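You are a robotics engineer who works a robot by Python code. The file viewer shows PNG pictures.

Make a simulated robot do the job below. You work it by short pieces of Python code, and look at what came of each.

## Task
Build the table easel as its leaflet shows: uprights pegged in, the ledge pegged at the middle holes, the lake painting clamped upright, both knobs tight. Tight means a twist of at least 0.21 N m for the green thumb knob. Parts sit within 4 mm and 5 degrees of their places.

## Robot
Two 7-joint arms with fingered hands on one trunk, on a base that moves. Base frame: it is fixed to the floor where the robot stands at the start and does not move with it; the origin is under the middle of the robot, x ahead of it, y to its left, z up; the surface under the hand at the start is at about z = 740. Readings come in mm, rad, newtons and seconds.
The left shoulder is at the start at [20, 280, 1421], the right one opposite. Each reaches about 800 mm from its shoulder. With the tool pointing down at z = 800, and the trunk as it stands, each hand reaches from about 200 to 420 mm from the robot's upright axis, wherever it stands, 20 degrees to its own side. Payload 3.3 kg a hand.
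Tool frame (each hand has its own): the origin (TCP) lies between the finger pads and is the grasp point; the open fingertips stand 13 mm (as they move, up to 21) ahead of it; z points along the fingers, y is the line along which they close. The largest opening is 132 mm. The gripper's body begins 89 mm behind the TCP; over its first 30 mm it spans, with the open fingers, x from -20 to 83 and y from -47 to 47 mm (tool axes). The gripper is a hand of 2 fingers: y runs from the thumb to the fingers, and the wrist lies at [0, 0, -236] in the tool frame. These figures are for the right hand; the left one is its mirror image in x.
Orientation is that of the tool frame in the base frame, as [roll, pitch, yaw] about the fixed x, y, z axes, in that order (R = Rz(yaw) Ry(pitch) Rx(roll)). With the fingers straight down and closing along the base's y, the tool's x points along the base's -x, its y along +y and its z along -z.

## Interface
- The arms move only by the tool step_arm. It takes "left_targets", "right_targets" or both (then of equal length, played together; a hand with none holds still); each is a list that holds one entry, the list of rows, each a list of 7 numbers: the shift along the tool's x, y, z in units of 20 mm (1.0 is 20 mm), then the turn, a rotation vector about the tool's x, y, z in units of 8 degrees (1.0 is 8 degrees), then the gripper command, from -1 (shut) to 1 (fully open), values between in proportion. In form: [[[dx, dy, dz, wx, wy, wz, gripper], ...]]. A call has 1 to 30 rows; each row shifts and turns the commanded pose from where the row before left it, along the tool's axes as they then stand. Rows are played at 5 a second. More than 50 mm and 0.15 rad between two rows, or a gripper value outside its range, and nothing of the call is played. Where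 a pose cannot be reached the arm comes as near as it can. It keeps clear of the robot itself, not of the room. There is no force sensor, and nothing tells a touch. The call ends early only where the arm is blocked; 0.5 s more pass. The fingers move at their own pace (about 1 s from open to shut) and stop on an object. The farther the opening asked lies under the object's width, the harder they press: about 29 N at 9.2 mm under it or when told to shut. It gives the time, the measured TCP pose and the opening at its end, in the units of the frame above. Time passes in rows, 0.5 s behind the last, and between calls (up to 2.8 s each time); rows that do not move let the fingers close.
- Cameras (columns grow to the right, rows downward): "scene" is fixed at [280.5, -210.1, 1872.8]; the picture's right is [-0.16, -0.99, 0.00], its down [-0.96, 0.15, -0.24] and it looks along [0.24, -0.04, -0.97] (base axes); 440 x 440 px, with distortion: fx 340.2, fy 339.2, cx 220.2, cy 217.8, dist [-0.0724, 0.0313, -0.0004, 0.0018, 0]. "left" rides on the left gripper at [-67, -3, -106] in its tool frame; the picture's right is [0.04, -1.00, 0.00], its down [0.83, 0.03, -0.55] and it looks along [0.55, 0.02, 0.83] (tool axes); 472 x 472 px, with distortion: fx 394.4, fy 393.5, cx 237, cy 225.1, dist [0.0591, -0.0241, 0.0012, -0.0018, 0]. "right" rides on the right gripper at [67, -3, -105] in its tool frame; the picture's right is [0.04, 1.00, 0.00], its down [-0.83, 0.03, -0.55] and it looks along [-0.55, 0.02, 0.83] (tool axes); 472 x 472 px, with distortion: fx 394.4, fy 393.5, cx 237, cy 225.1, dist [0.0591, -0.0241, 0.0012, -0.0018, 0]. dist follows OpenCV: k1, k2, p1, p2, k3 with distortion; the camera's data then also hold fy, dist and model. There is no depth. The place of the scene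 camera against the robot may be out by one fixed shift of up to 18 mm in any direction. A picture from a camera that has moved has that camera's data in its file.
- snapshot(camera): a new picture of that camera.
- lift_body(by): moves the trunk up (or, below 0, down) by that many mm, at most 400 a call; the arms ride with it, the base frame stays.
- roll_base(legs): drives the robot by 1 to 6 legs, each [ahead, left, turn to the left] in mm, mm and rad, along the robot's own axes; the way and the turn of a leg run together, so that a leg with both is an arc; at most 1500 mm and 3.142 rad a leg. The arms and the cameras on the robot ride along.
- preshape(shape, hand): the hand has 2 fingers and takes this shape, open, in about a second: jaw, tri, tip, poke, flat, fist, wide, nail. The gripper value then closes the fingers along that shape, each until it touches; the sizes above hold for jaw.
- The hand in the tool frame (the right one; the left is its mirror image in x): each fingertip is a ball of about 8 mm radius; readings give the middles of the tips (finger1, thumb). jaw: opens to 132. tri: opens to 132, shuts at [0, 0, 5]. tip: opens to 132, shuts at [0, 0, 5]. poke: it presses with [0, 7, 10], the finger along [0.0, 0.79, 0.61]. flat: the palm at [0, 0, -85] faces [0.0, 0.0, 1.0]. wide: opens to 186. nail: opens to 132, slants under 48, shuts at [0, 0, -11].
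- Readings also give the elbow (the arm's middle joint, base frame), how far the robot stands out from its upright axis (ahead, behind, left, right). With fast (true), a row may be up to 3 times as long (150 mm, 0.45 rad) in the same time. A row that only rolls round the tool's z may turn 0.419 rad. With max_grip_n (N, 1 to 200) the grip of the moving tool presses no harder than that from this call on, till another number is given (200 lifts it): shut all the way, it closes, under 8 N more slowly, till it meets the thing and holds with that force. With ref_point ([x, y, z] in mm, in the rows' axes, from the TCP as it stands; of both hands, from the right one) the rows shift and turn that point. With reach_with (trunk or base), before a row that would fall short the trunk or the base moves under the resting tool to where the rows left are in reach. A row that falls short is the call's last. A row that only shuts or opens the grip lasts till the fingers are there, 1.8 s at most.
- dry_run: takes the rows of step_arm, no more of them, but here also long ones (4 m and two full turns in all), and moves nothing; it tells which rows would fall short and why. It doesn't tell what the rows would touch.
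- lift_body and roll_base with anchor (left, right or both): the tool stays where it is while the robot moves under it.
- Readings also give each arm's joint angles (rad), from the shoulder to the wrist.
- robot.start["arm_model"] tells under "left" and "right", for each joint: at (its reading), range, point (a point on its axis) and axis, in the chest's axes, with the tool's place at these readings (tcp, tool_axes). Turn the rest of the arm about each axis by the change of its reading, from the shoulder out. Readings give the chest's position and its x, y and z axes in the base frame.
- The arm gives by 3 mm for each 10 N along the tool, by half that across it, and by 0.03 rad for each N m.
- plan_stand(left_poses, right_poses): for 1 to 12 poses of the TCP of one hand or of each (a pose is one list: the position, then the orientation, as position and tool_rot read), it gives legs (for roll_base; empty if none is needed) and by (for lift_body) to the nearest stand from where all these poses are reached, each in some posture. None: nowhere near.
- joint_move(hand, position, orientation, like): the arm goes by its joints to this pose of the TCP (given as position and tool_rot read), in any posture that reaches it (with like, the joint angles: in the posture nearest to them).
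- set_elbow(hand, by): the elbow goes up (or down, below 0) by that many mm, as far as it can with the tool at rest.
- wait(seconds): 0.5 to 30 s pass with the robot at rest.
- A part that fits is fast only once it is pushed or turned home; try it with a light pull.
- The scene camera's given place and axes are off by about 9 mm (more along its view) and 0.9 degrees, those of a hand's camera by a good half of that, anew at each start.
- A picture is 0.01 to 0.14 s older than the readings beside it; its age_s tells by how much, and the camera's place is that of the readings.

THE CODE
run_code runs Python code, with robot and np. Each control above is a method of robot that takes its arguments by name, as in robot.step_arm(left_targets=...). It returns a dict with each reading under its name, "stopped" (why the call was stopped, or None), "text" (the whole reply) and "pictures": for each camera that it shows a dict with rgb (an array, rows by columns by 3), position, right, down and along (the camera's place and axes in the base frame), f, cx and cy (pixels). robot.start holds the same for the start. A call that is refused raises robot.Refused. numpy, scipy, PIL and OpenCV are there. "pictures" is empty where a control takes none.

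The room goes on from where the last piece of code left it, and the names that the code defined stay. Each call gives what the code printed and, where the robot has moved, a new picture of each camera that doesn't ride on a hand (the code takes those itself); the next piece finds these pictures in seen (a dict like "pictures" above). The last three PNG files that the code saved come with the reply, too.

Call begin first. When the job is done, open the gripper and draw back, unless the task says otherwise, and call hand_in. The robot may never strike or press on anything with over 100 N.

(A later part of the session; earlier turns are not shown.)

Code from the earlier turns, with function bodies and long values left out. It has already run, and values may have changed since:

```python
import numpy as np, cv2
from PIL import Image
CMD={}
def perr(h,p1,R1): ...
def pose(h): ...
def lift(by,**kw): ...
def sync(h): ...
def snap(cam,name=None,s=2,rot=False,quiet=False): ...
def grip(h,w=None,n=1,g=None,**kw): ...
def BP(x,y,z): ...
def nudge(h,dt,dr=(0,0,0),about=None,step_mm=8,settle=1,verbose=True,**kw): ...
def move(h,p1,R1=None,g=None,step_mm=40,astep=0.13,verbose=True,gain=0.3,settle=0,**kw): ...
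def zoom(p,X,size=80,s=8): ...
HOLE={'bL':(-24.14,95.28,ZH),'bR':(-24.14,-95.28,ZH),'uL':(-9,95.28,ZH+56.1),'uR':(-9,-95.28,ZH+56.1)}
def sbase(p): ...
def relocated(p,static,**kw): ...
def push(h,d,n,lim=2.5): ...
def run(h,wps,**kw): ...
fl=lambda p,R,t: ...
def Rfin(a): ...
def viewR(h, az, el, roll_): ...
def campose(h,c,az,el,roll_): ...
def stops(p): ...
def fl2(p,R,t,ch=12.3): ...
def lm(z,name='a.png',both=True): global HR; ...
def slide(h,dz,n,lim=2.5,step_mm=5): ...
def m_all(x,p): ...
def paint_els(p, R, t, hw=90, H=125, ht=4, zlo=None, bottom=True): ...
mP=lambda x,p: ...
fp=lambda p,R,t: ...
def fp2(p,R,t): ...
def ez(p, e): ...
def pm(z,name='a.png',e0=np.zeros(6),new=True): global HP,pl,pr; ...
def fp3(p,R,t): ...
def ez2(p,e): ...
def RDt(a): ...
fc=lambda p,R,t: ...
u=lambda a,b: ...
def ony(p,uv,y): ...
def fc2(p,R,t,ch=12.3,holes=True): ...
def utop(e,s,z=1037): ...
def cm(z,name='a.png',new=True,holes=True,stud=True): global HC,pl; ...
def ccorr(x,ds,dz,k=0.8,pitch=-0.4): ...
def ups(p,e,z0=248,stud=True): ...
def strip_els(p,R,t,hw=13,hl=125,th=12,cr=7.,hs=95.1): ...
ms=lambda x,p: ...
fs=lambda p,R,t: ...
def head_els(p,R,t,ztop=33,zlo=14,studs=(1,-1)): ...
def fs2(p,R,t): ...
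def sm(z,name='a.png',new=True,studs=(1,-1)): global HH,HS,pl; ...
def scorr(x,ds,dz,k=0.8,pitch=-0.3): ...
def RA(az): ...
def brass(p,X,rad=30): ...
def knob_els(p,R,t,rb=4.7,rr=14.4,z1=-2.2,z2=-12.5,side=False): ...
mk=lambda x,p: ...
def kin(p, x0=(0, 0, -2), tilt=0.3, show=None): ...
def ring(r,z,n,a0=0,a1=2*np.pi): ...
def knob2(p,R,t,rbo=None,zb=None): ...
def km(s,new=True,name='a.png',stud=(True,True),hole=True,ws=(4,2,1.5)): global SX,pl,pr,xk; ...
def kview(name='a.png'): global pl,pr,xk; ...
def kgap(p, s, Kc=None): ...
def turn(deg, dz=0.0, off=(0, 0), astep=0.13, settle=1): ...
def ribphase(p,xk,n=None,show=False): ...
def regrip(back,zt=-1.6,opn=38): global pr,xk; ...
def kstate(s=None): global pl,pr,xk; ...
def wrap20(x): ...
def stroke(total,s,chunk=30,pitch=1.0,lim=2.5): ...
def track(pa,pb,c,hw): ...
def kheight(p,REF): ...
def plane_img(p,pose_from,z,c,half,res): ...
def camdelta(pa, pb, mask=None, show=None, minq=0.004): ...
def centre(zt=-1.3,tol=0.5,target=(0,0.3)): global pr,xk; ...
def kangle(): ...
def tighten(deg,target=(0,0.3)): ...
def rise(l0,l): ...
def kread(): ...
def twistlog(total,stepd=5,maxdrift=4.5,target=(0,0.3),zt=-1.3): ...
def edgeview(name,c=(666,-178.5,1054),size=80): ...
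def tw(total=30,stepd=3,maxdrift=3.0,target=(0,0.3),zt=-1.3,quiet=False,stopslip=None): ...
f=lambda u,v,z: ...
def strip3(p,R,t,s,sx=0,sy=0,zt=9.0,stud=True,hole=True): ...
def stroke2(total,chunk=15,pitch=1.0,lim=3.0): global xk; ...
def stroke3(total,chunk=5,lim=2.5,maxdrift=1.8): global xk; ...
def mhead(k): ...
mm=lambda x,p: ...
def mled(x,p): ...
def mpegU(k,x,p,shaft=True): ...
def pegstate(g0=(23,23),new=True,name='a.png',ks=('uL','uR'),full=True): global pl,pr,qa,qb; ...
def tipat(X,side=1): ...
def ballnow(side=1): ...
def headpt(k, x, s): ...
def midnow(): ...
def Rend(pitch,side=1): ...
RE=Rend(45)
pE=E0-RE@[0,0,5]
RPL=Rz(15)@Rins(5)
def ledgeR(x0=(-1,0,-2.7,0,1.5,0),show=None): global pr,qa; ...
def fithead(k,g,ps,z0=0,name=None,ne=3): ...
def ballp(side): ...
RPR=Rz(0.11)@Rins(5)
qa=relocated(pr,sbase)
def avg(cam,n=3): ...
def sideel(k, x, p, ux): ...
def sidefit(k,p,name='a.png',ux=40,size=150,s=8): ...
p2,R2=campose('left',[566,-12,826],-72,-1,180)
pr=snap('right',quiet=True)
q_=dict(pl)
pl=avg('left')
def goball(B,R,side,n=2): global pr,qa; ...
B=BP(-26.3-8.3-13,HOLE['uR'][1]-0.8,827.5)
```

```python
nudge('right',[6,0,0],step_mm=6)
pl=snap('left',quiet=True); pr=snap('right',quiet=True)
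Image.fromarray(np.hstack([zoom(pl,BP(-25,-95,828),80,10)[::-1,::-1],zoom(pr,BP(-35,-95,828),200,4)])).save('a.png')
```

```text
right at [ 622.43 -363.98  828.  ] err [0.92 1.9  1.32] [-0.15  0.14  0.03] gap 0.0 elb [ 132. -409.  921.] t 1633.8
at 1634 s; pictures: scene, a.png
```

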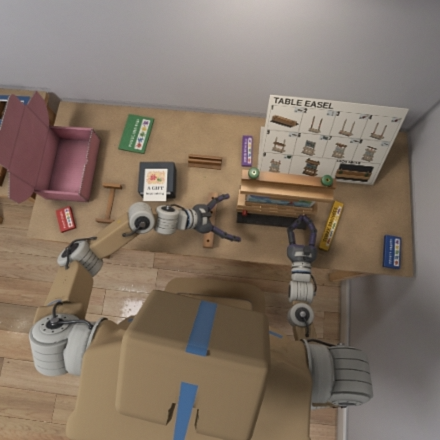

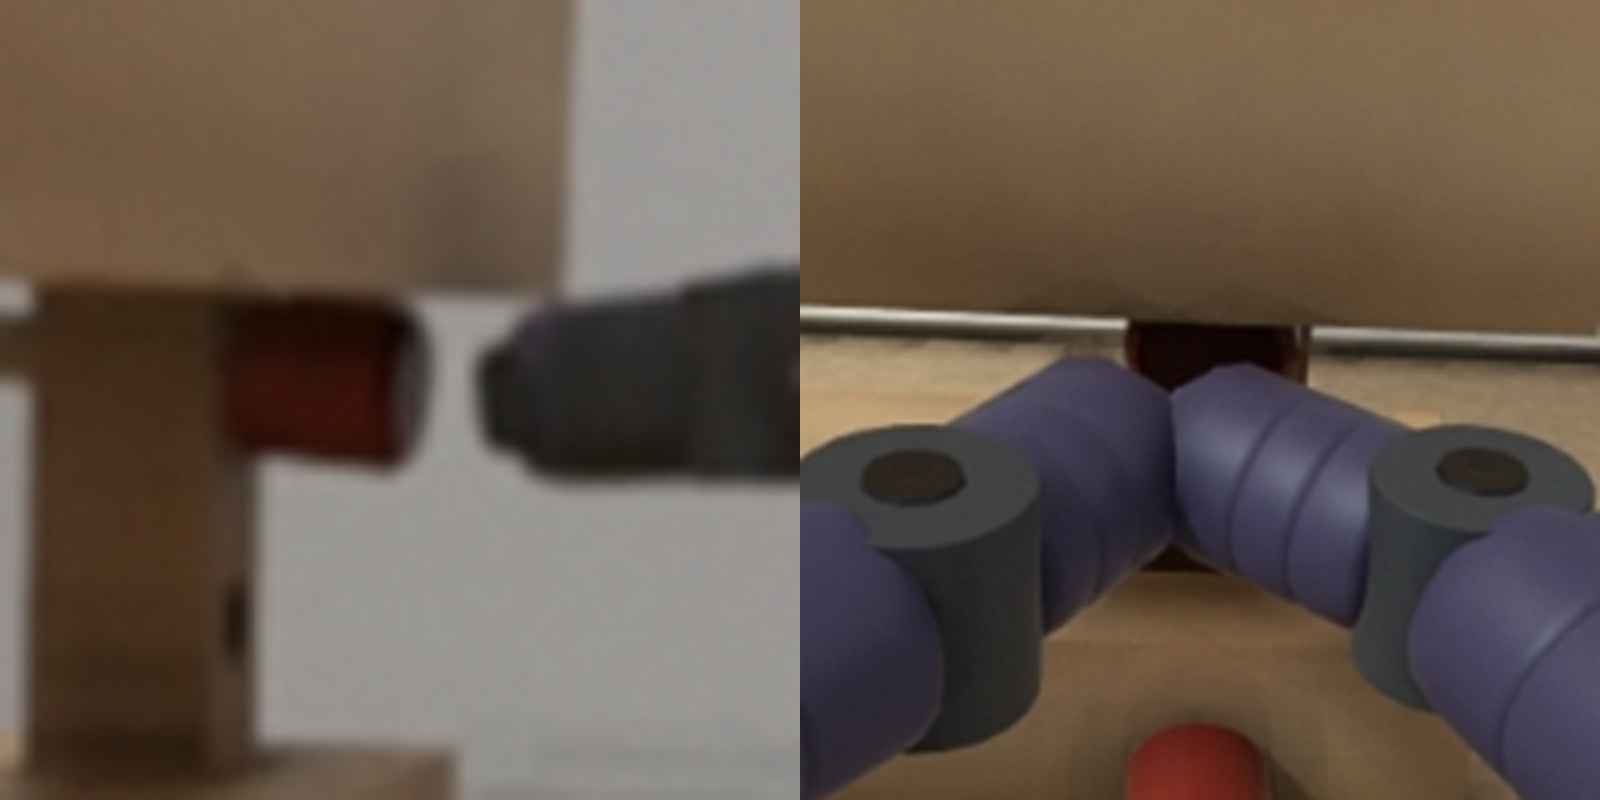

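```python
nudge('right',[3,1.5,-0.3],verbose=False); e0=perr('right',*CMD['right'])[0]; print(e0)
ok=push('right',[1.5,0,0],9,lim=e0[0]+3.2); print(ok)
pl=avg('left'); sidefit('uR',pl,None,ux=42); pA=pl
for i in range(4): nudge('right',[-1.6,0,0],verbose=False)
nudge('right',[-14,0,0],step_mm=7,verbose=False)
pl=avg('left'); a1=sidefit('uL',pl,None,ux=42); b1=sidefit('uR',pl,None,ux=42)
Image.fromarray(np.hstack([zoom(p,BP(0,-95,828),90,10)[::-1,::-1] for p in (pA,pl)])).save('a.png')
```

```text
[ 0.49 -1.23  1.92]
pos [ 626.02 -360.75  828.1 ] lag [1.82 0.17 0.92] gap 0.0
pos [ 629.23 -359.6   828.9 ] lag [ 0.11 -0.99  0.12] gap 0.0
pos [ 628.46 -360.21  828.  ] lag [ 2.38 -0.37  1.02] gap 0.0
pos [ 630.86 -359.48  829.2 ] lag [ 1.49 -1.11 -0.18] gap 0.0
pos [ 632.14 -360.79  828.5 ] lag [1.71 0.21 0.52] gap 0.0
pos [ 632.56 -360.06  829.1 ] lag [ 2.78 -0.52 -0.08] gap 0.0
pos [ 633.1  -360.13  829.2 ] lag [ 3.75 -0.46 -0.18] gap 0.0
False
uR cam shift [0.63 0.16 0.36] upright dx 0.22 lean -0.62 | gap -1.28 dz -0.19 tilt -1.00 yaw -0.93
uL cam shift [0.77 0.15 0.35] upright dx -0.62 lean -0.96 | gap 0.13 dz -0.74 tilt -5.66 yaw 1.70
uR cam shift [0.77 0.15 0.35] upright dx -1.03 lean -1.04 | gap 0.09 dz -0.30 tilt -4.42 yaw -1.21
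at 1643 s; pictures: scene, a.png
```

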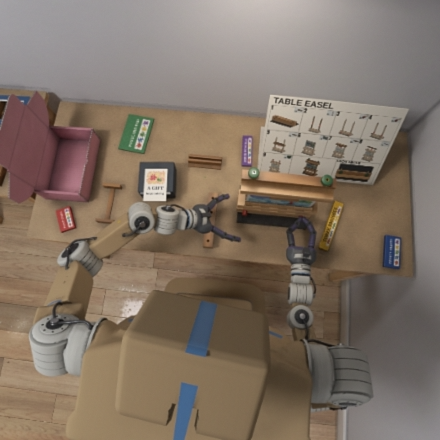

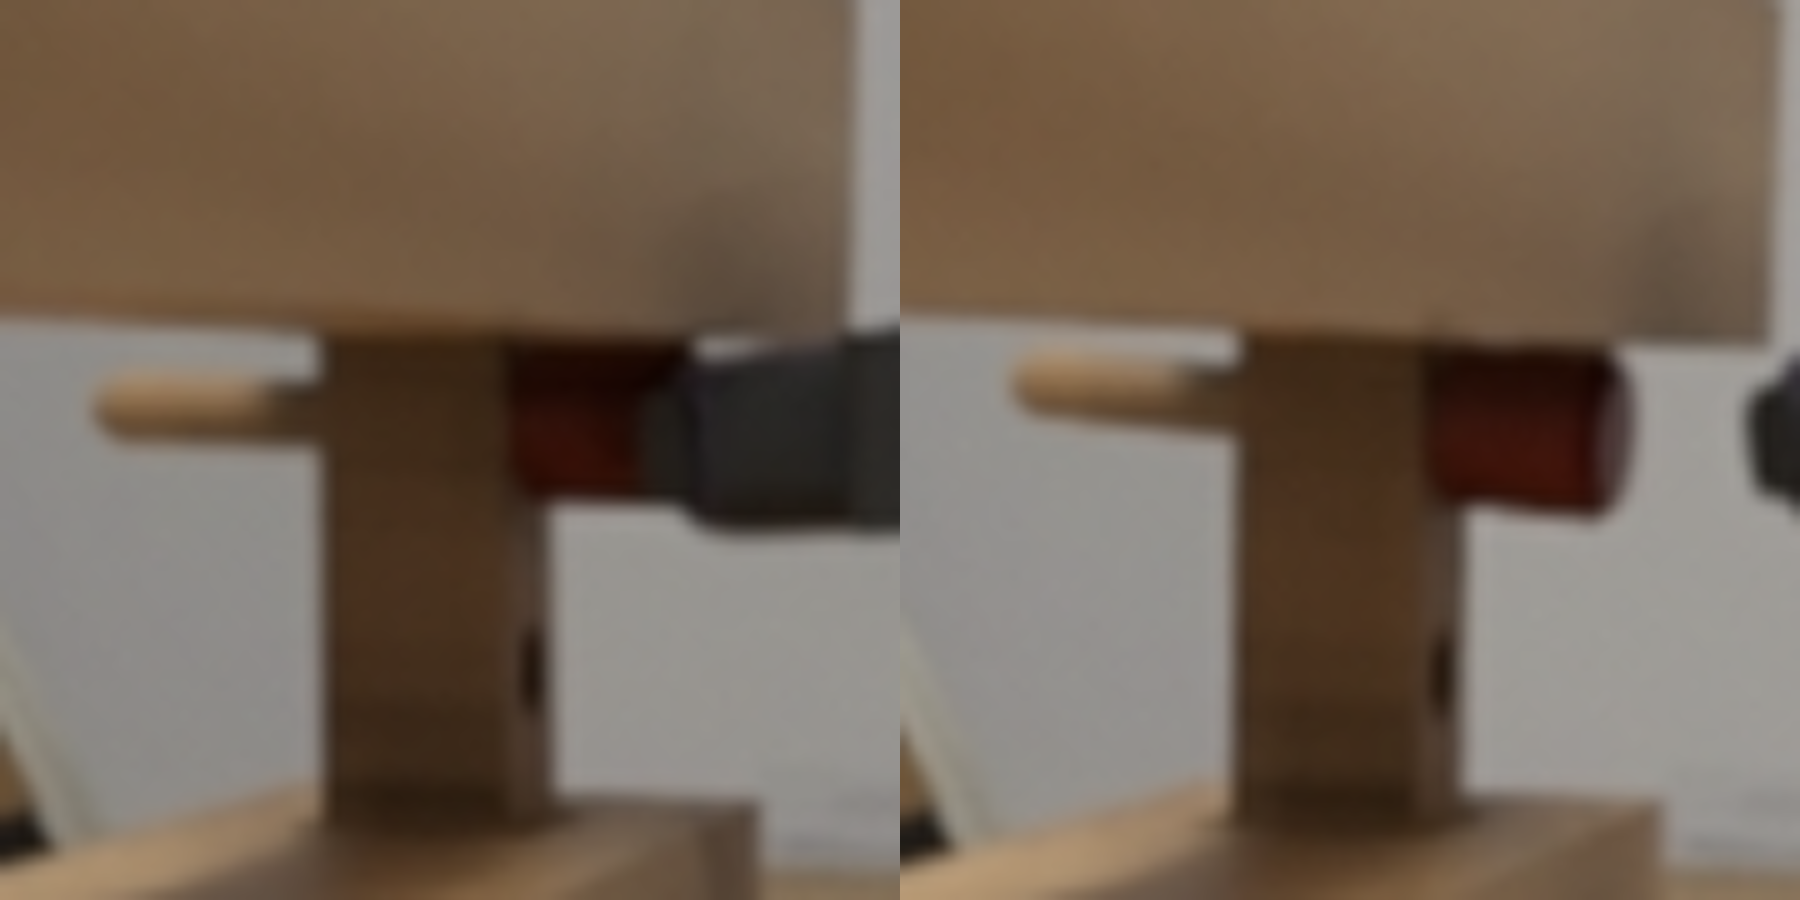

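```python
run('left',[(np.array([610,-95,850.]),R2)],step_mm=25)
grip('left',76,n=1)
pE2=pE+[-0.5,0,3]
run('left',[(pE+[-5,50,25],RE),(pE2+[0,28,10],RE)],step_mm=25,settle=1)
run('left',[(pE2,RE)],step_mm=8,settle=1,gain=0.0)
pl=snap('left','a.png',rot=True)
```

```text
left at [610.18 -96.43 850.7 ] err [-0.18  1.43 -0.7 ] [ 0.12  0.04 -0.  ] gap 131.2 elb [399. 293. 997.] t 1644.2
[0.714, 0.45, -0.929, 1.665, -0.824, -0.264, -0.702]
left gap 76.7 [[0.4, 44.8, 5.0], [0.5, -47.5, 4.9]] pos [611.05 -96.61 849.8 ]
left at [ 661.43 -129.54  869.  ] err [-0.85  2.63  0.54] [-0.25 -0.15 -0.04] gap 76.7 elb [ 489.  198. 1099.] t 1648.1
[1.208, 0.115, -1.134, 0.92, -1.134, 0.087, -0.955]
left at [ 660.85 -154.72  860.2 ] err [-0.27 -0.18 -0.66] [-0.25 -0.07 -0.12] gap 76.7 elb [ 487.  171. 1096.] t 1650.1
[1.21, 0.035, -1.168, 0.833, -1.091, 0.089, -0.967]
pic 999 left [664.68 -35.23 894.06]
at 1650 s; pictures: scene, a.png
```

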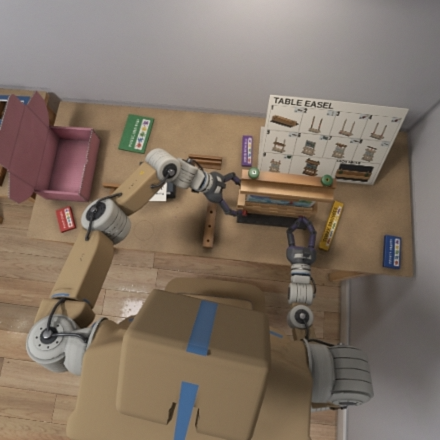

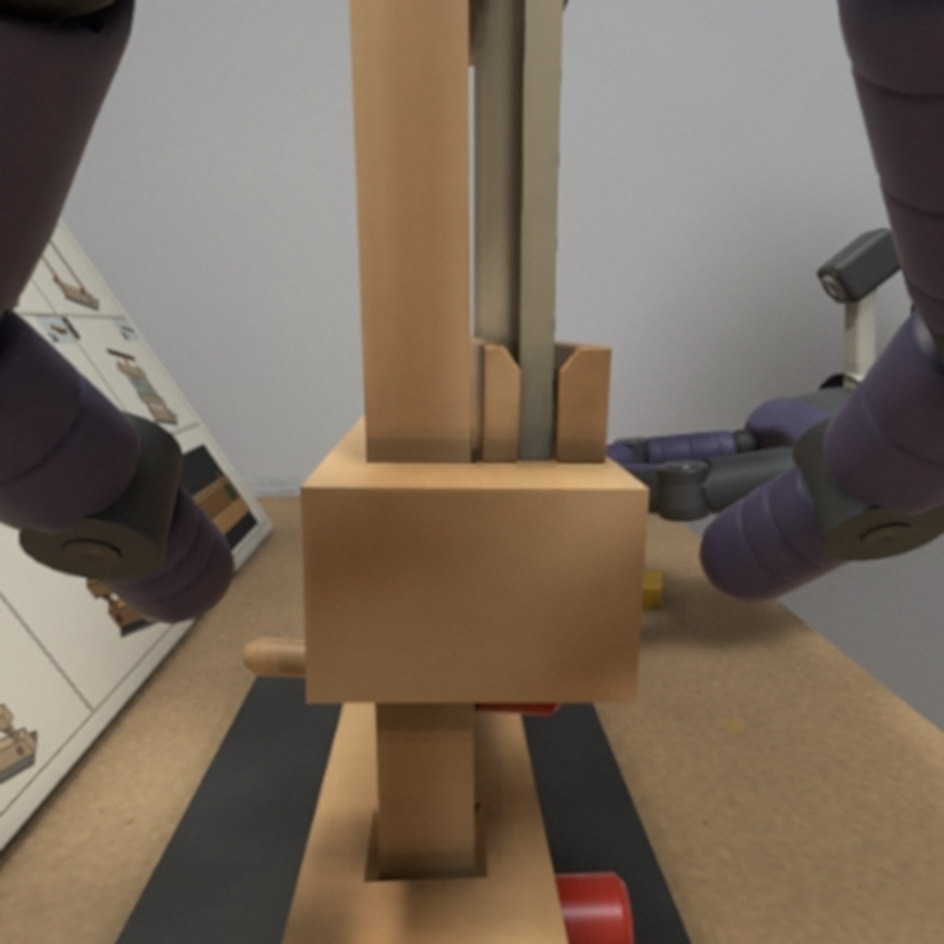

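```python
pl_a=pl
nudge('left',[-1.2,0,0],verbose=False)
grip('left',g=-1,n=3,max_grip_n=22)
nudge('left',[0,0,0.6],dr=(0,0,-0.9),verbose=False); print(perr('left',*CMD['left']))
pl_b=snap('left',quiet=True)
nudge('right',[11,0,0],step_mm=6,verbose=False); e0=perr('right',*CMD['right'])[0]; print(pose('right')[0],e0)
ok=push('right',[1.5,0,0],9,lim=3.6); print(ok)
pl_c=snap('left',quiet=True); pr=snap('right',quiet=True)
for i in range(4): nudge('right',[-1.6,0,0],verbose=False)
nudge('right',[-14,0,0],step_mm=7,verbose=False)
pl_d=snap('left',quiet=True)
Image.fromarray(np.vstack([np.hstack([cv2.resize(p['rgb'][::-1,::-1][290:400,110:340],None,fx=4,fy=4,interpolation=cv2.INTER_CUBIC) for p in ps_]) for ps_ in ((pl_a,pl_b),(pl_c,pl_d))])).save('a.png')
```

```text
left gap 45.3 [[0.4, 29.7, 5.6], [0.1, -31.3, 4.1]] pos [ 659.27 -154.62  860.  ]
(array([-0.15, -0.87,  0.04]), array([ 0.26, -0.11, -0.18]))
[ 626.98 -360.09  827.4 ] [ 0.46 -0.5   1.62]
pos [ 627.11 -360.57  829.1 ] lag [ 1.83 -0.01 -0.08] gap 0.0
pos [ 629.8  -360.58  828.2 ] lag [ 0.64 -0.    0.82] gap 0.0
pos [ 631.43 -360.88  828.4 ] lag [0.51 0.29 0.62] gap 0.0
pos [ 631.56 -360.95  828.3 ] lag [1.89 0.36 0.72] gap 0.0
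pos [ 632.31 -361.47  826.9 ] lag [2.63 0.89 2.12] gap 0.0
pos [ 632.76 -361.97  827.7 ] lag [3.69 1.39 1.32] gap 0.0
False
at 1661 s; pictures: scene, a.png
```

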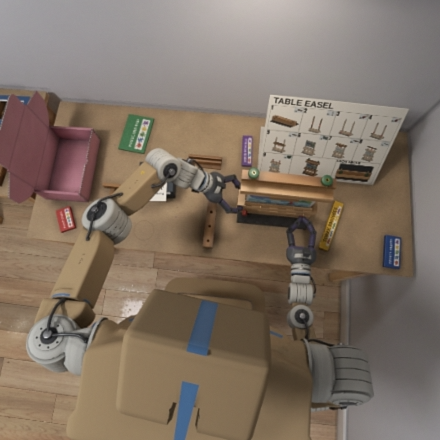

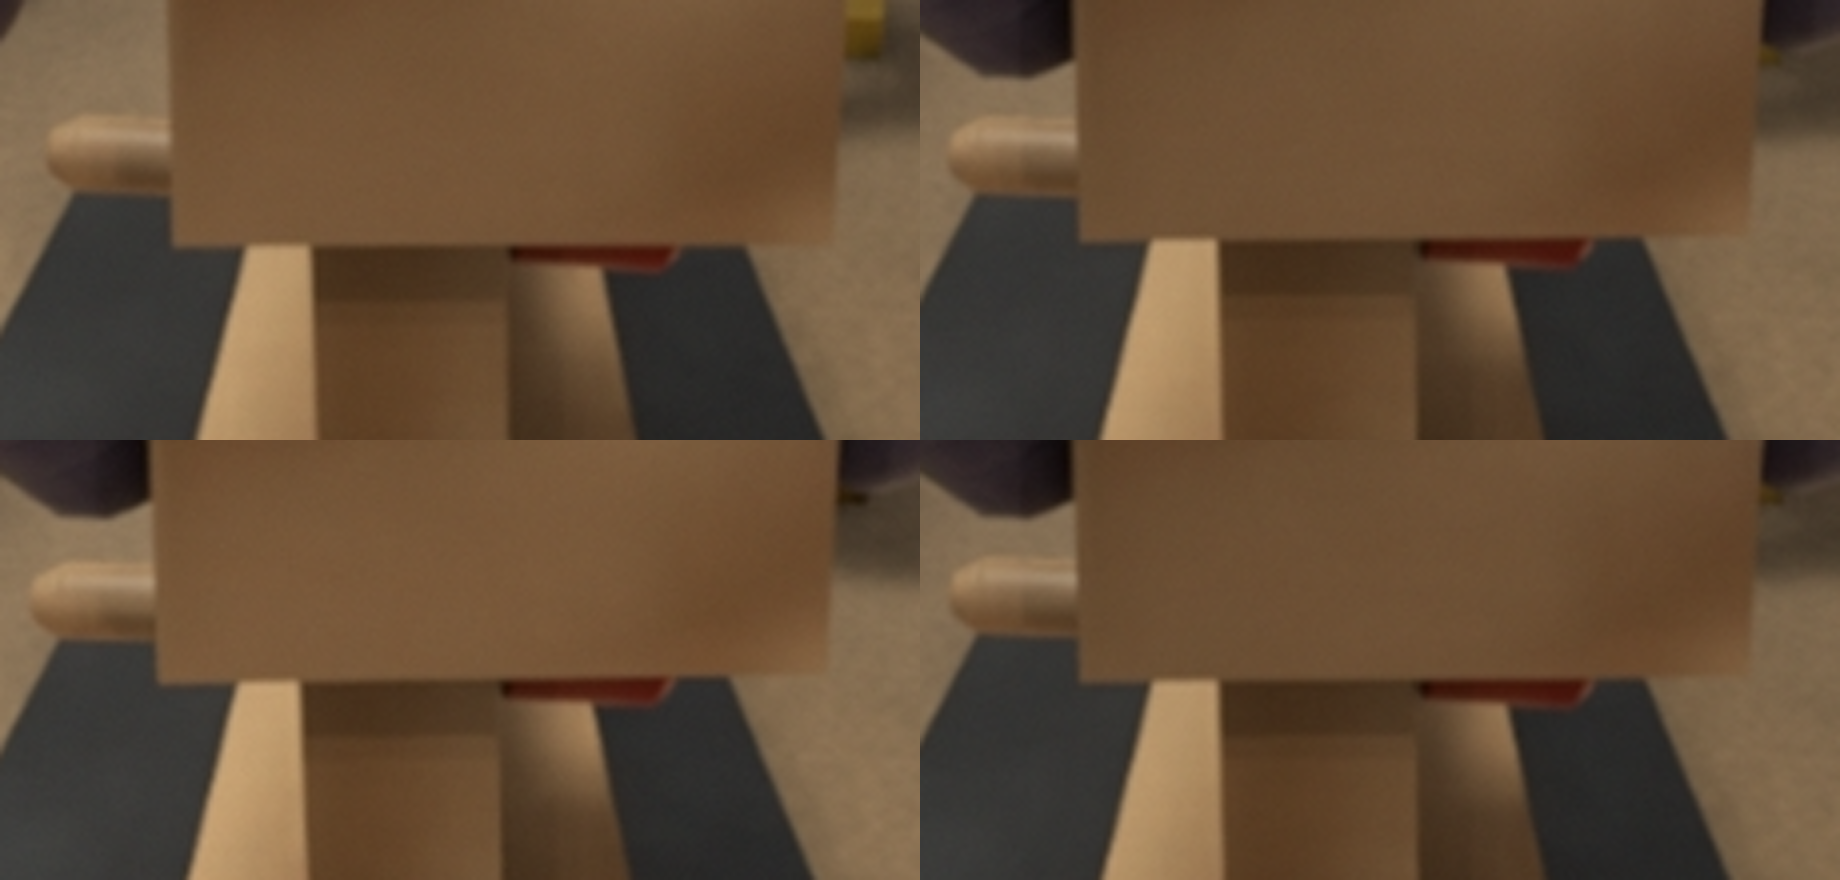

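```python
sync('right')
run('right',[(np.array([590,-355,829.]),RPR),(np.array([590,-195,828.]),RPL),(np.array([618,-186.5,827.5]),RPL)],settle=1)
move('right',np.array([622,-186.5,827.6]),RPL,step_mm=4,settle=1)
pl=snap('left',quiet=True); pr=snap('right',quiet=True); qa=relocated(pr,sbase); print(qa['position']-pr['position'],ballp(-1)-BP(0,HOLE['uL'][1],0))
Image.fromarray(np.hstack([zoom(pl,BP(-20,95,828),200,4)[::-1,::-1],zoom(pr,BP(-30,95,828),200,4)])).save('a.png')
```

```text
right at [ 618.12 -186.39  827.8 ] err [-0.12 -0.11 -0.3 ] [ 0.18 -0.22 -0.34] gap 0.0 elb [ 148. -354.  910.] t 1664.3
[-0.291, -0.024, -0.454, 1.733, 0.175, 0.051, 1.431]
right at [ 621.51 -186.32  828.  ] err [ 0.49 -0.18 -0.4 ] [0.11 0.24 0.28] gap 0.0 elb [ 150. -352.  909.] t 1665.0
[ 1.67 -0.02  0.08] [-44.4   -1.16 827.64]
at 1665 s; pictures: scene, a.png
```

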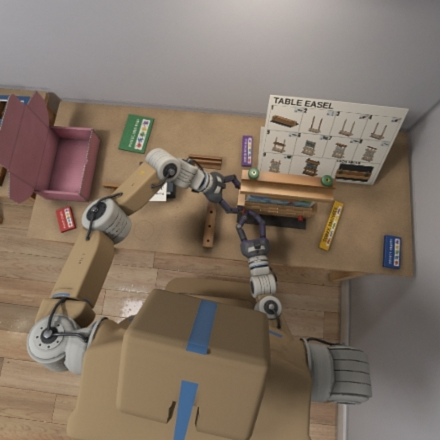

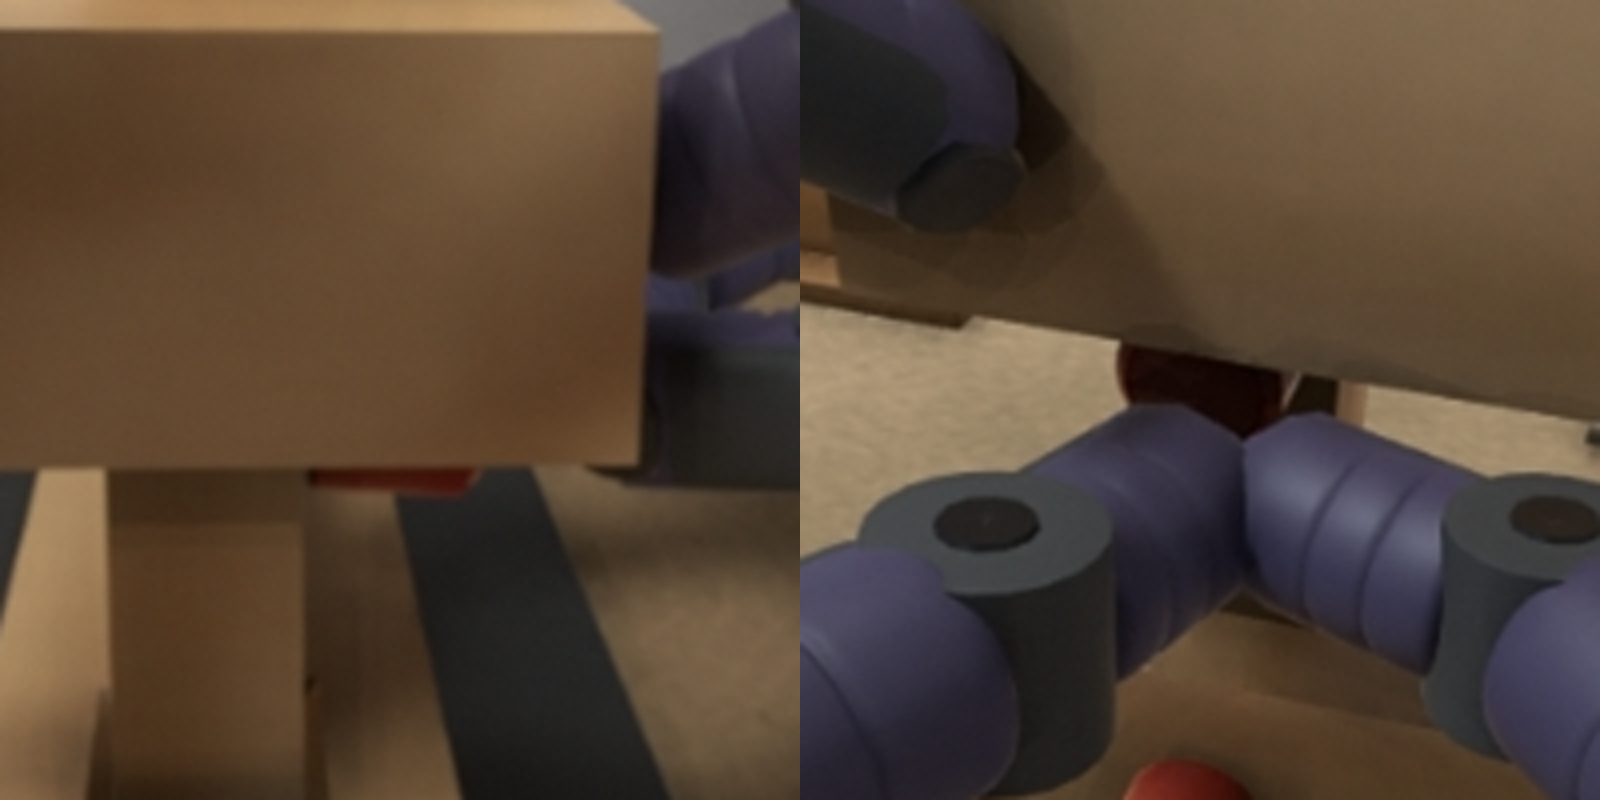

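```python
nudge('right',[6,0,0.3],step_mm=6,verbose=False); e0=perr('right',*CMD['right'])[0]; print(pose('right')[0],e0)
ok=push('right',[1.5,0,0],8,lim=2.6); print(ok)
pl_a=snap('left',quiet=True)
for i in range(3): nudge('right',[-1.6,0,0],verbose=False)
nudge('right',[-16,0,0],step_mm=8,verbose=False)
pl_b=snap('left',quiet=True)
grip('left',80,n=2)
pl_c=snap('left',quiet=True)
Image.fromarray(np.vstack([np.hstack([cv2.resize(p['rgb'][::-1,::-1][290:400,110:340],None,fx=4,fy=4,interpolation=cv2.INTER_CUBIC) for p in ps_]) for ps_ in ((pl,pl_a),(pl_b,pl_c))])).save('a.png')
sync('left'); sync('right')
run('right',[(np.array([570,-215,830.]),RPL),(np.array([570,-330,832.]),RPR)])
run('left',[(pE2+[0,45,10],RE)],step_mm=20); grip('left',g=1,n=1)
run('left',[(np.array([612,-105,845.]),R2),(p2,R2)],step_mm=25,settle=1)
pl=avg('left'); a1=sidefit('uL',pl,None,ux=42); b1=sidefit('uR',pl,None,ux=42)
Image.fromarray(zoom(pl,BP(-3,30,815),250,6)[::-1,::-1]).save('b.png')
```

```text
[ 628.25 -187.54  826.9 ] [-0.39  1.09  1.12]
pos [ 629.63 -185.72  828.3 ] lag [-0.28 -0.72 -0.28] gap 0.0
pos [ 630.65 -185.66  827.5 ] lag [ 0.2  -0.78  0.52] gap 0.0
pos [ 631.77 -187.54  827.1 ] lag [0.59 1.09 0.92] gap 0.0
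pos [ 632.83 -187.26  825.9 ] lag [1.02 0.81 2.12] gap 0.0
pos [ 633.02 -186.8   825.9 ] lag [2.34 0.35 2.12] gap 0.0
pos [ 632.82 -186.85  828.  ] lag [4.03 0.4  0.02] gap 0.0
False
left gap 80.4 [[0.7, 47.9, 6.2], [0.0, -49.6, 4.9]] pos [ 659.48 -154.26  859.9 ]
right at [ 571.18 -329.73  833.2 ] err [-1.18 -0.27 -1.2 ] [-0.04  0.03 -0.05] gap 0.0 elb [  84. -385.  933.] t 1675.8
[-0.532, 0.077, -0.283, 1.946, 0.286, 0.113, 1.539]
left at [ 659.26 -108.39  870.9 ] err [ 1.32 -1.51 -1.36] [-0.14  0.11  0.23] gap 80.4 elb [ 486.  212. 1091.] t 1677.0
[1.192, 0.185, -1.114, 1.009, -1.155, 0.08, -0.941]
left gap 132.2 [[0.4, 74.4, 5.3], [0.2, -75.0, 5.1]] pos [ 659.29 -108.49  871.  ]
left at [ 602.36 -132.22  820.7 ] err [1.84 0.84 0.43] [-0.26  0.06  0.11] gap 132.2 elb [402. 264. 976.] t 1680.1
[0.689, 0.351, -0.993, 1.576, -0.737, -0.311, -0.777]
uL cam shift [1.08 0.73 0.76] upright dx -0.67 lean -1.23 | gap 1.37 dz -0.72 tilt -2.87 yaw 1.07
uR cam shift [1.08 0.73 0.76] upright dx -1.00 lean -1.12 | gap -0.02 dz -0.33 tilt -4.53 yaw -1.06
at 1680 s; pictures: scene, a.png, b.png
```

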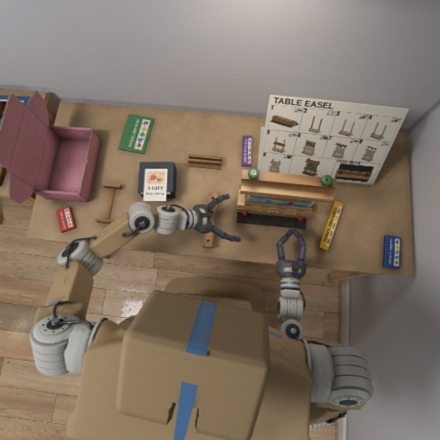

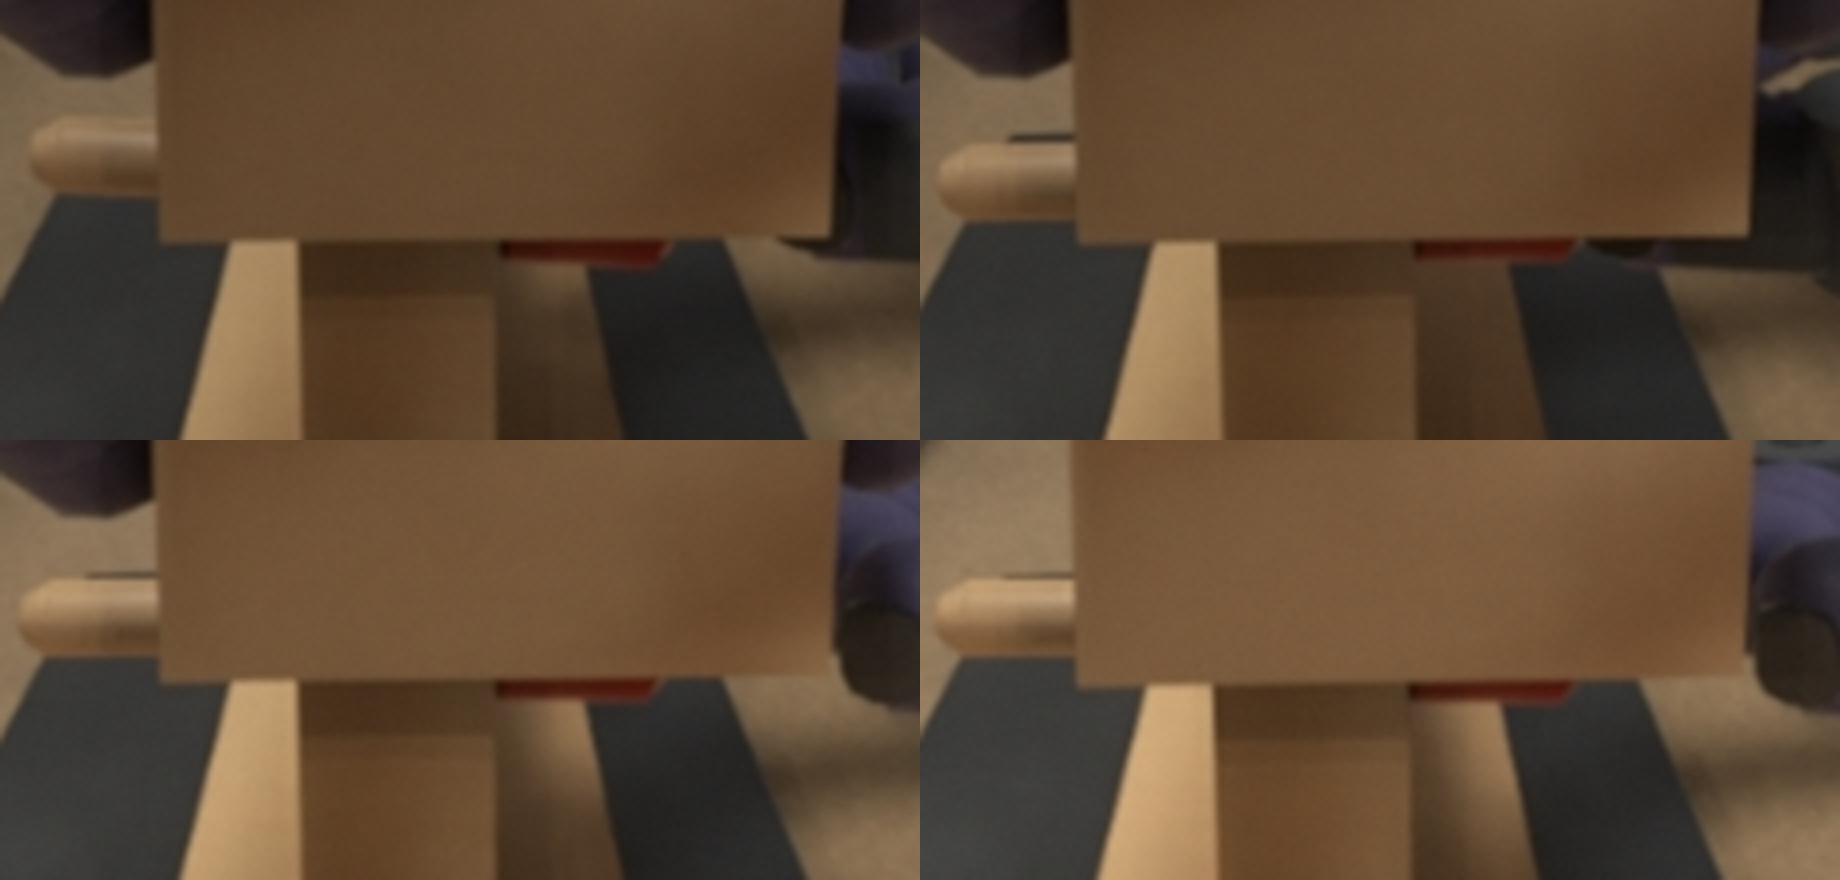

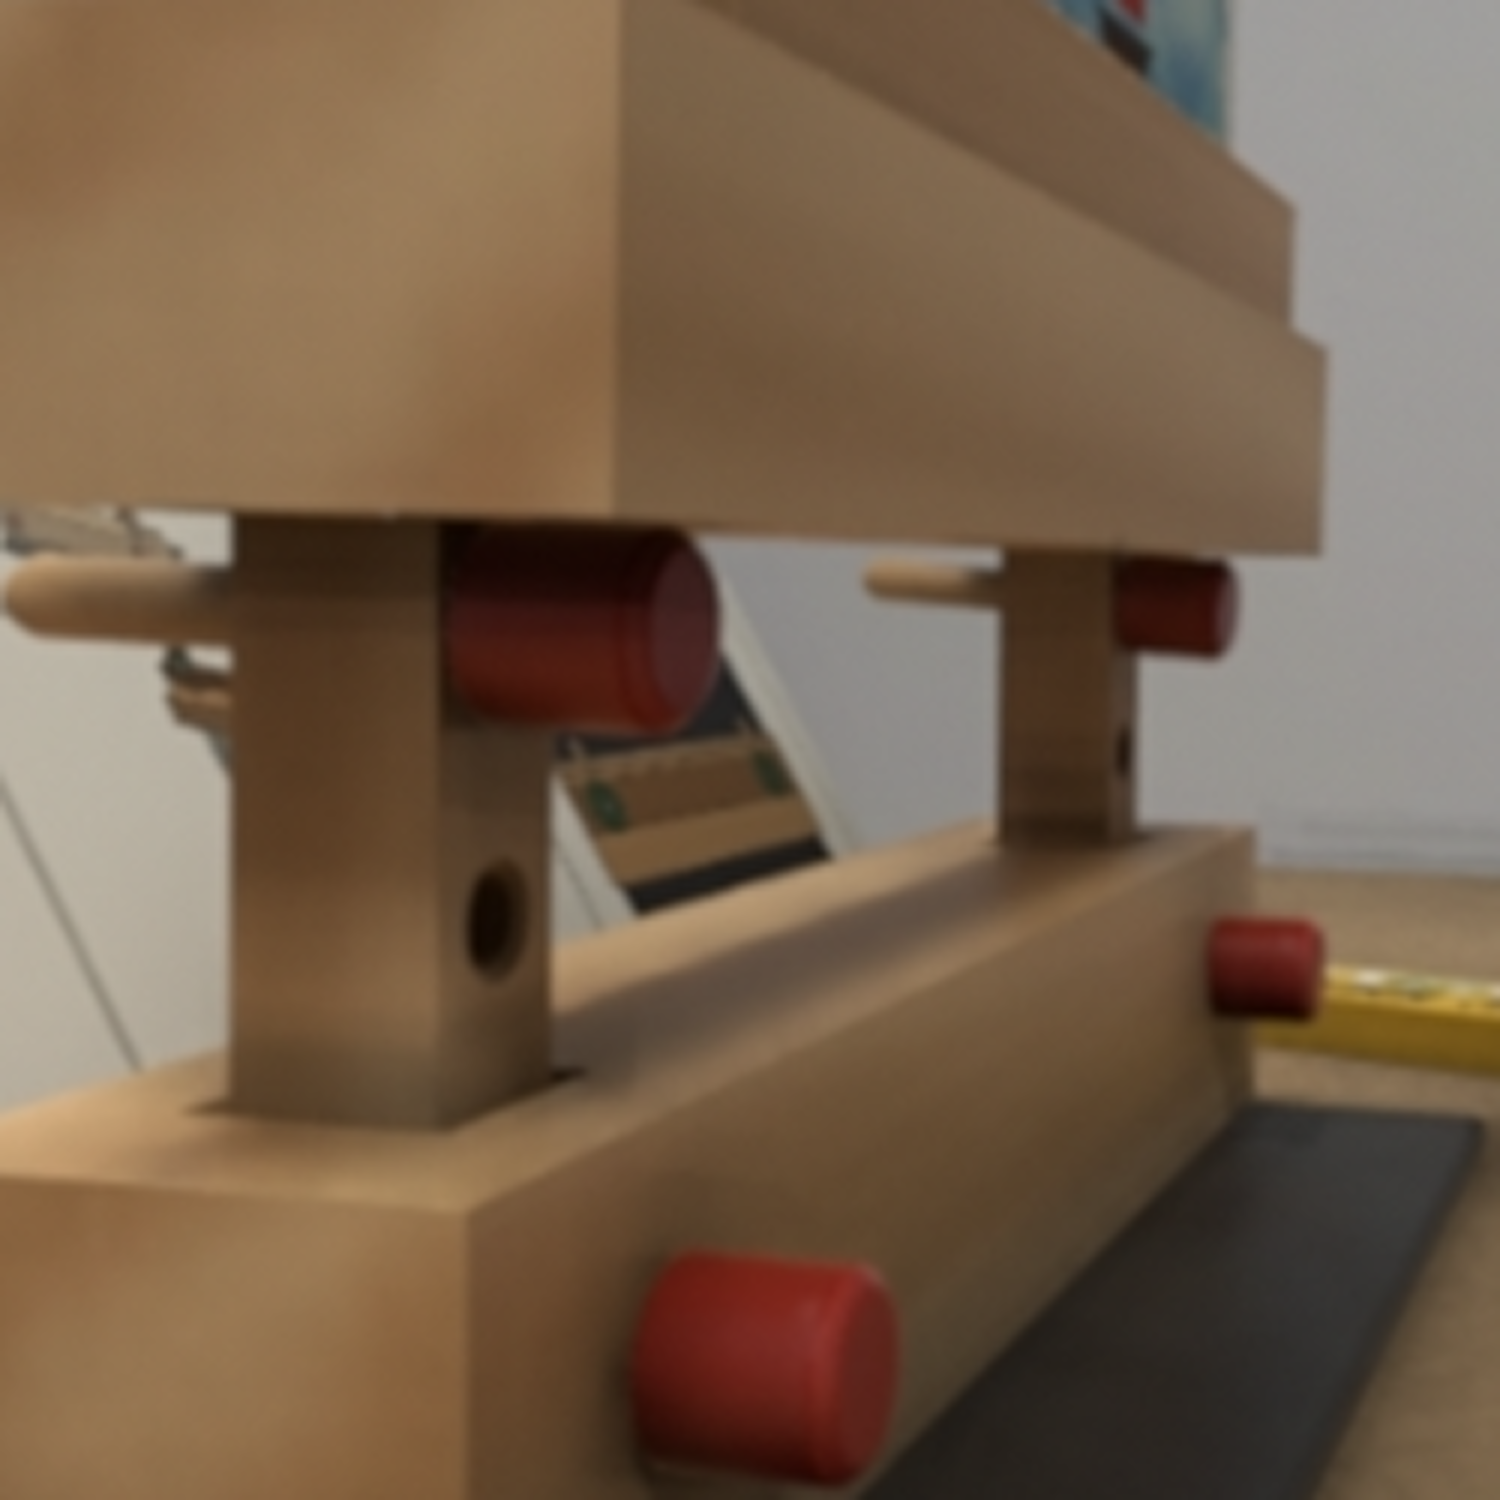

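```python
run('left',[(np.array([610,-95,850.]),R2)],step_mm=25)
grip('left',76,n=1)
run('left',[(pE+[-5,50,25],RE),(pE2+[0,28,10],RE)],step_mm=25,settle=1)
run('left',[(pE2+[-1.2,0,0],RE)],step_mm=8,settle=1,gain=0.0)
run('right',[(np.array([595,-360.6,828.6]),RPR),(np.array([612,-360.6,828.6]),RPR)],step_mm=20,settle=1)
pl=snap('left','a.png',rot=True); pr=avg('right'); pr_before=pr
Image.fromarray(zoom(pr,BP(-25,-95,820),200,4)).save('b.png')
```

```text
left at [610.51 -95.72 849.8 ] err [-0.51  0.72  0.2 ] [-0.26  0.06  0.11] gap 132.2 elb [401. 293. 998.] t 1681.6
[0.726, 0.454, -0.934, 1.677, -0.831, -0.271, -0.684]
left gap 75.6 [[-0.3, 43.8, 5.0], [0.0, -47.6, 5.6]] pos [610.31 -95.78 849.8 ]
left at [ 661.18 -127.02  869.4 ] err [-0.6   0.11  0.14] [-0.25  0.06 -0.13] gap 76.1 elb [ 489.  198. 1092.] t 1685.5
[1.206, 0.129, -1.133, 0.953, -1.134, 0.075, -0.935]
left at [ 660.05 -156.38  860.  ] err [-0.66  1.48 -0.46] [-0.14  0.06 -0.08] gap 76.1 elb [ 487.  173. 1096.] t 1687.1
[1.21, 0.042, -1.166, 0.857, -1.089, 0.08, -0.953]
right at [ 611.3  -361.02  829.3 ] err [ 0.7   0.42 -0.7 ] [-0.08  0.08 -0.11] gap 0.0 elb [ 115. -409.  920.] t 1688.8
[-0.408, 0.129, -0.208, 1.869, 0.239, 0.056, 1.634]
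pic 1012 left [663.64 -37.07 893.83]
at 1689 s; pictures: scene, a.png, b.png
```

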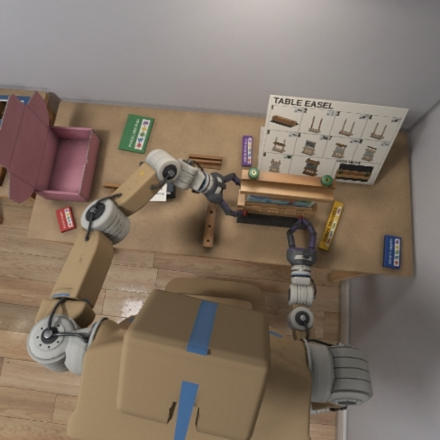

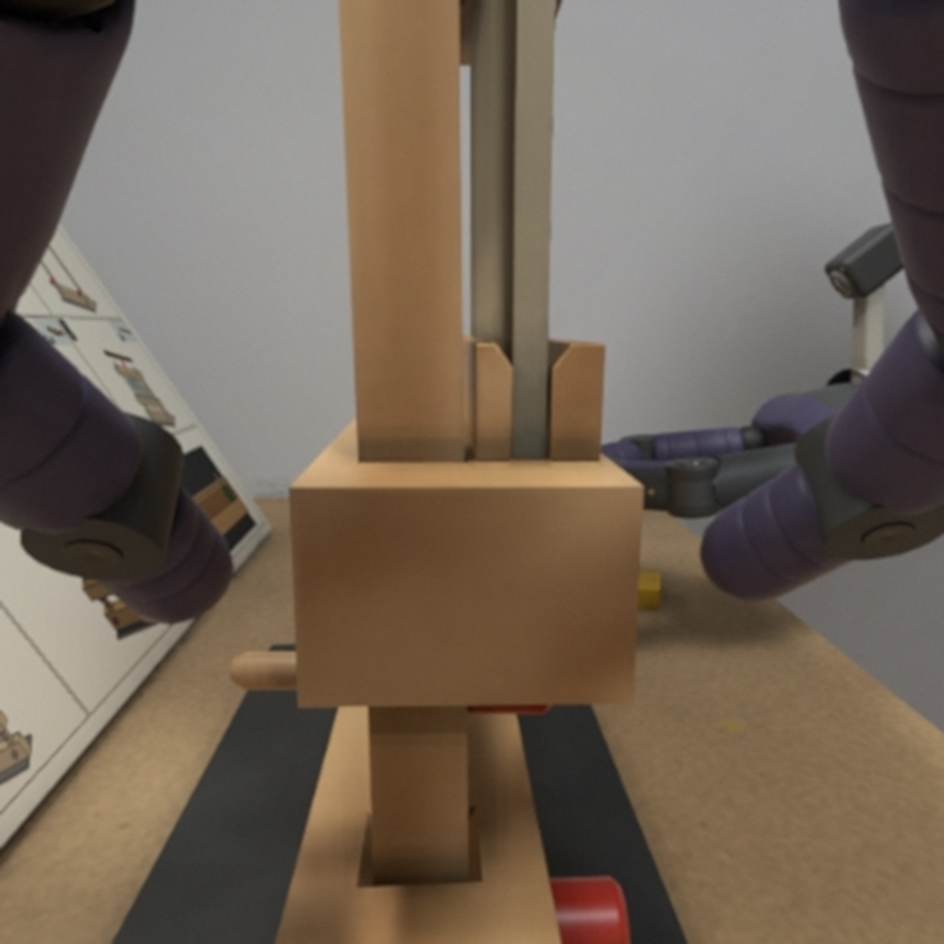

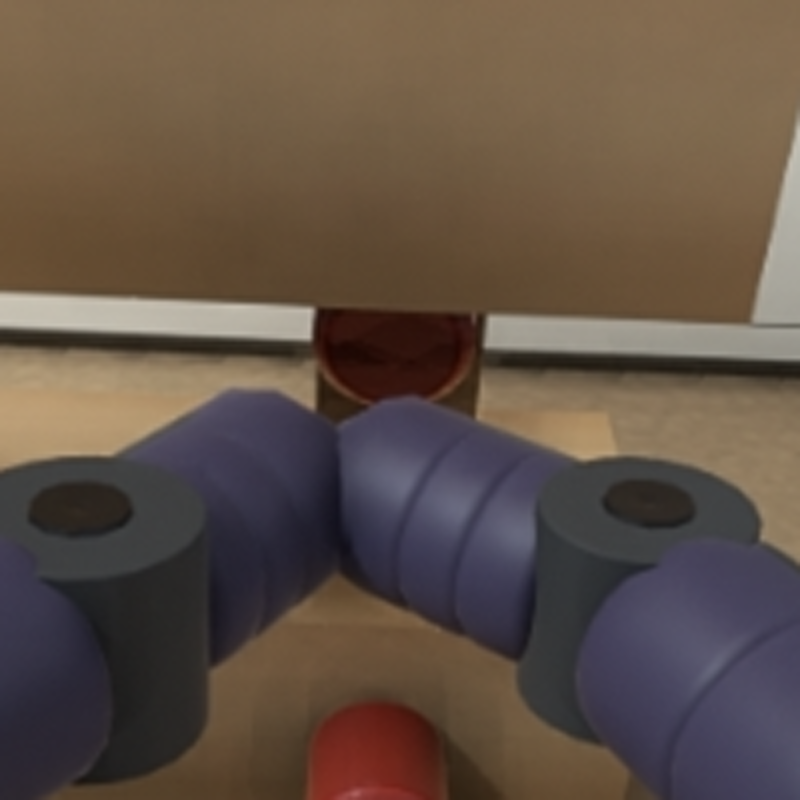

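```python
pl0=pl
grip('left',g=-1,n=3,max_grip_n=27)
nudge('left',[-0.4,0,0.6],dr=(0,0,-1.25),verbose=False); nudge('left',[0,0,0],dr=(0,0,-1.25),verbose=False); print(perr('left',*CMD['left']))
pl_a=snap('left',quiet=True)
nudge('right',[14,0,0],step_mm=6,verbose=False); e0=perr('right',*CMD['right'])[0]; print(pose('right')[0],e0)
ok=push('right',[1.5,0,0.05],9,lim=3.3); print(ok)
pl_b=snap('left',quiet=True)
for i in range(3): nudge('right',[-1.8,0,0.1],verbose=False)
nudge('right',[-18,0,-0.5],step_mm=7,verbose=False)
grip('left',80,n=2)
pl_c=snap('left',quiet=True)
Image.fromarray(np.vstack([np.hstack([cv2.resize(p['rgb'][::-1,::-1][290:400,105:335],None,fx=4,fy=4,interpolation=cv2.INTER_CUBIC) for p in ps_]) for ps_ in ((pl0,pl_a),(pl_b,pl_c))])).save('a.png')
sync('left'); sync('right')
nudge('right',[-35,0,2],step_mm=20,verbose=False)
run('left',[(pE2+[0,45,10],RE)],step_mm=20); grip('left',g=1,n=1)
run('left',[(np.array([612,-105,845.]),R2),(p2,R2)],step_mm=25,settle=1)
pl=avg('left'); a1=sidefit('uL',pl,None,ux=42); b1=sidefit('uR',pl,None,ux=42)
Image.fromarray(zoom(pl,BP(-3,30,815),250,6)[::-1,::-1]).save('b.png')
```

```text
left gap 45.3 [[-0.5, 29.6, 4.7], [-0.2, -30.6, 4.2]] pos [ 659.29 -155.86  860.4 ]
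(array([ 0.23,  0.89, -0.66]), array([-0.26, -0.1 , -0.69]))
[ 626.79 -362.1   827.5 ] [-1.    1.38  1.31]
pos [ 628.07 -361.87  828.4 ] lag [-0.78  1.14  0.46] gap 0.0
pos [ 629.02 -360.37  827.7 ] lag [-0.23 -0.35  1.21] gap 0.0
pos [ 629.41 -361.82  828.5 ] lag [0.88 1.1  0.46] gap 0.0
pos [ 629.79 -361.72  828.8 ] lag [2.   1.   0.21] gap 0.0
pos [ 631.59 -361.87  829.2 ] lag [ 1.7   1.14 -0.14] gap 0.0
pos [ 632.18 -362.13  829.3 ] lag [ 2.61  1.4  -0.19] gap 0.0
pos [ 632.08 -362.15  829.5 ] lag [ 4.21  1.43 -0.34] gap 0.0
False
left gap 79.2 [[0.7, 47.7, 4.7], [0.8, -49.4, 5.7]] pos [ 657.87 -154.79  860.  ]
left at [ 661.17 -109.75  869.6 ] err [-0.59 -0.16 -0.06] [-0.25 -0.02  0.13] gap 79.2 elb [ 487.  212. 1093.] t 1704.4
[1.204, 0.171, -1.127, 0.974, -1.152, 0.099, -0.951]
left gap 132.2 [[-0.5, 73.9, 4.7], [-0.6, -75.1, 5.1]] pos [ 661.2  -109.84  869.6 ]
left at [ 604.24 -131.51  821.8 ] err [-0.04  0.13 -0.67] [0.12 0.04 0.11] gap 132.2 elb [398. 265. 982.] t 1708.0
[0.691, 0.353, -0.991, 1.566, -0.735, -0.291, -0.784]
uL cam shift [ 1.34  0.62 -0.22] upright dx -0.18 lean -0.37 | gap 0.11 dz -0.95 tilt -5.79 yaw 1.76
uR cam shift [ 1.34  0.62 -0.22] upright dx -1.07 lean -1.16 | gap -0.11 dz -0.35 tilt -4.61 yaw -0.78
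at 1708 s; pictures: scene, a.png, b.png
```

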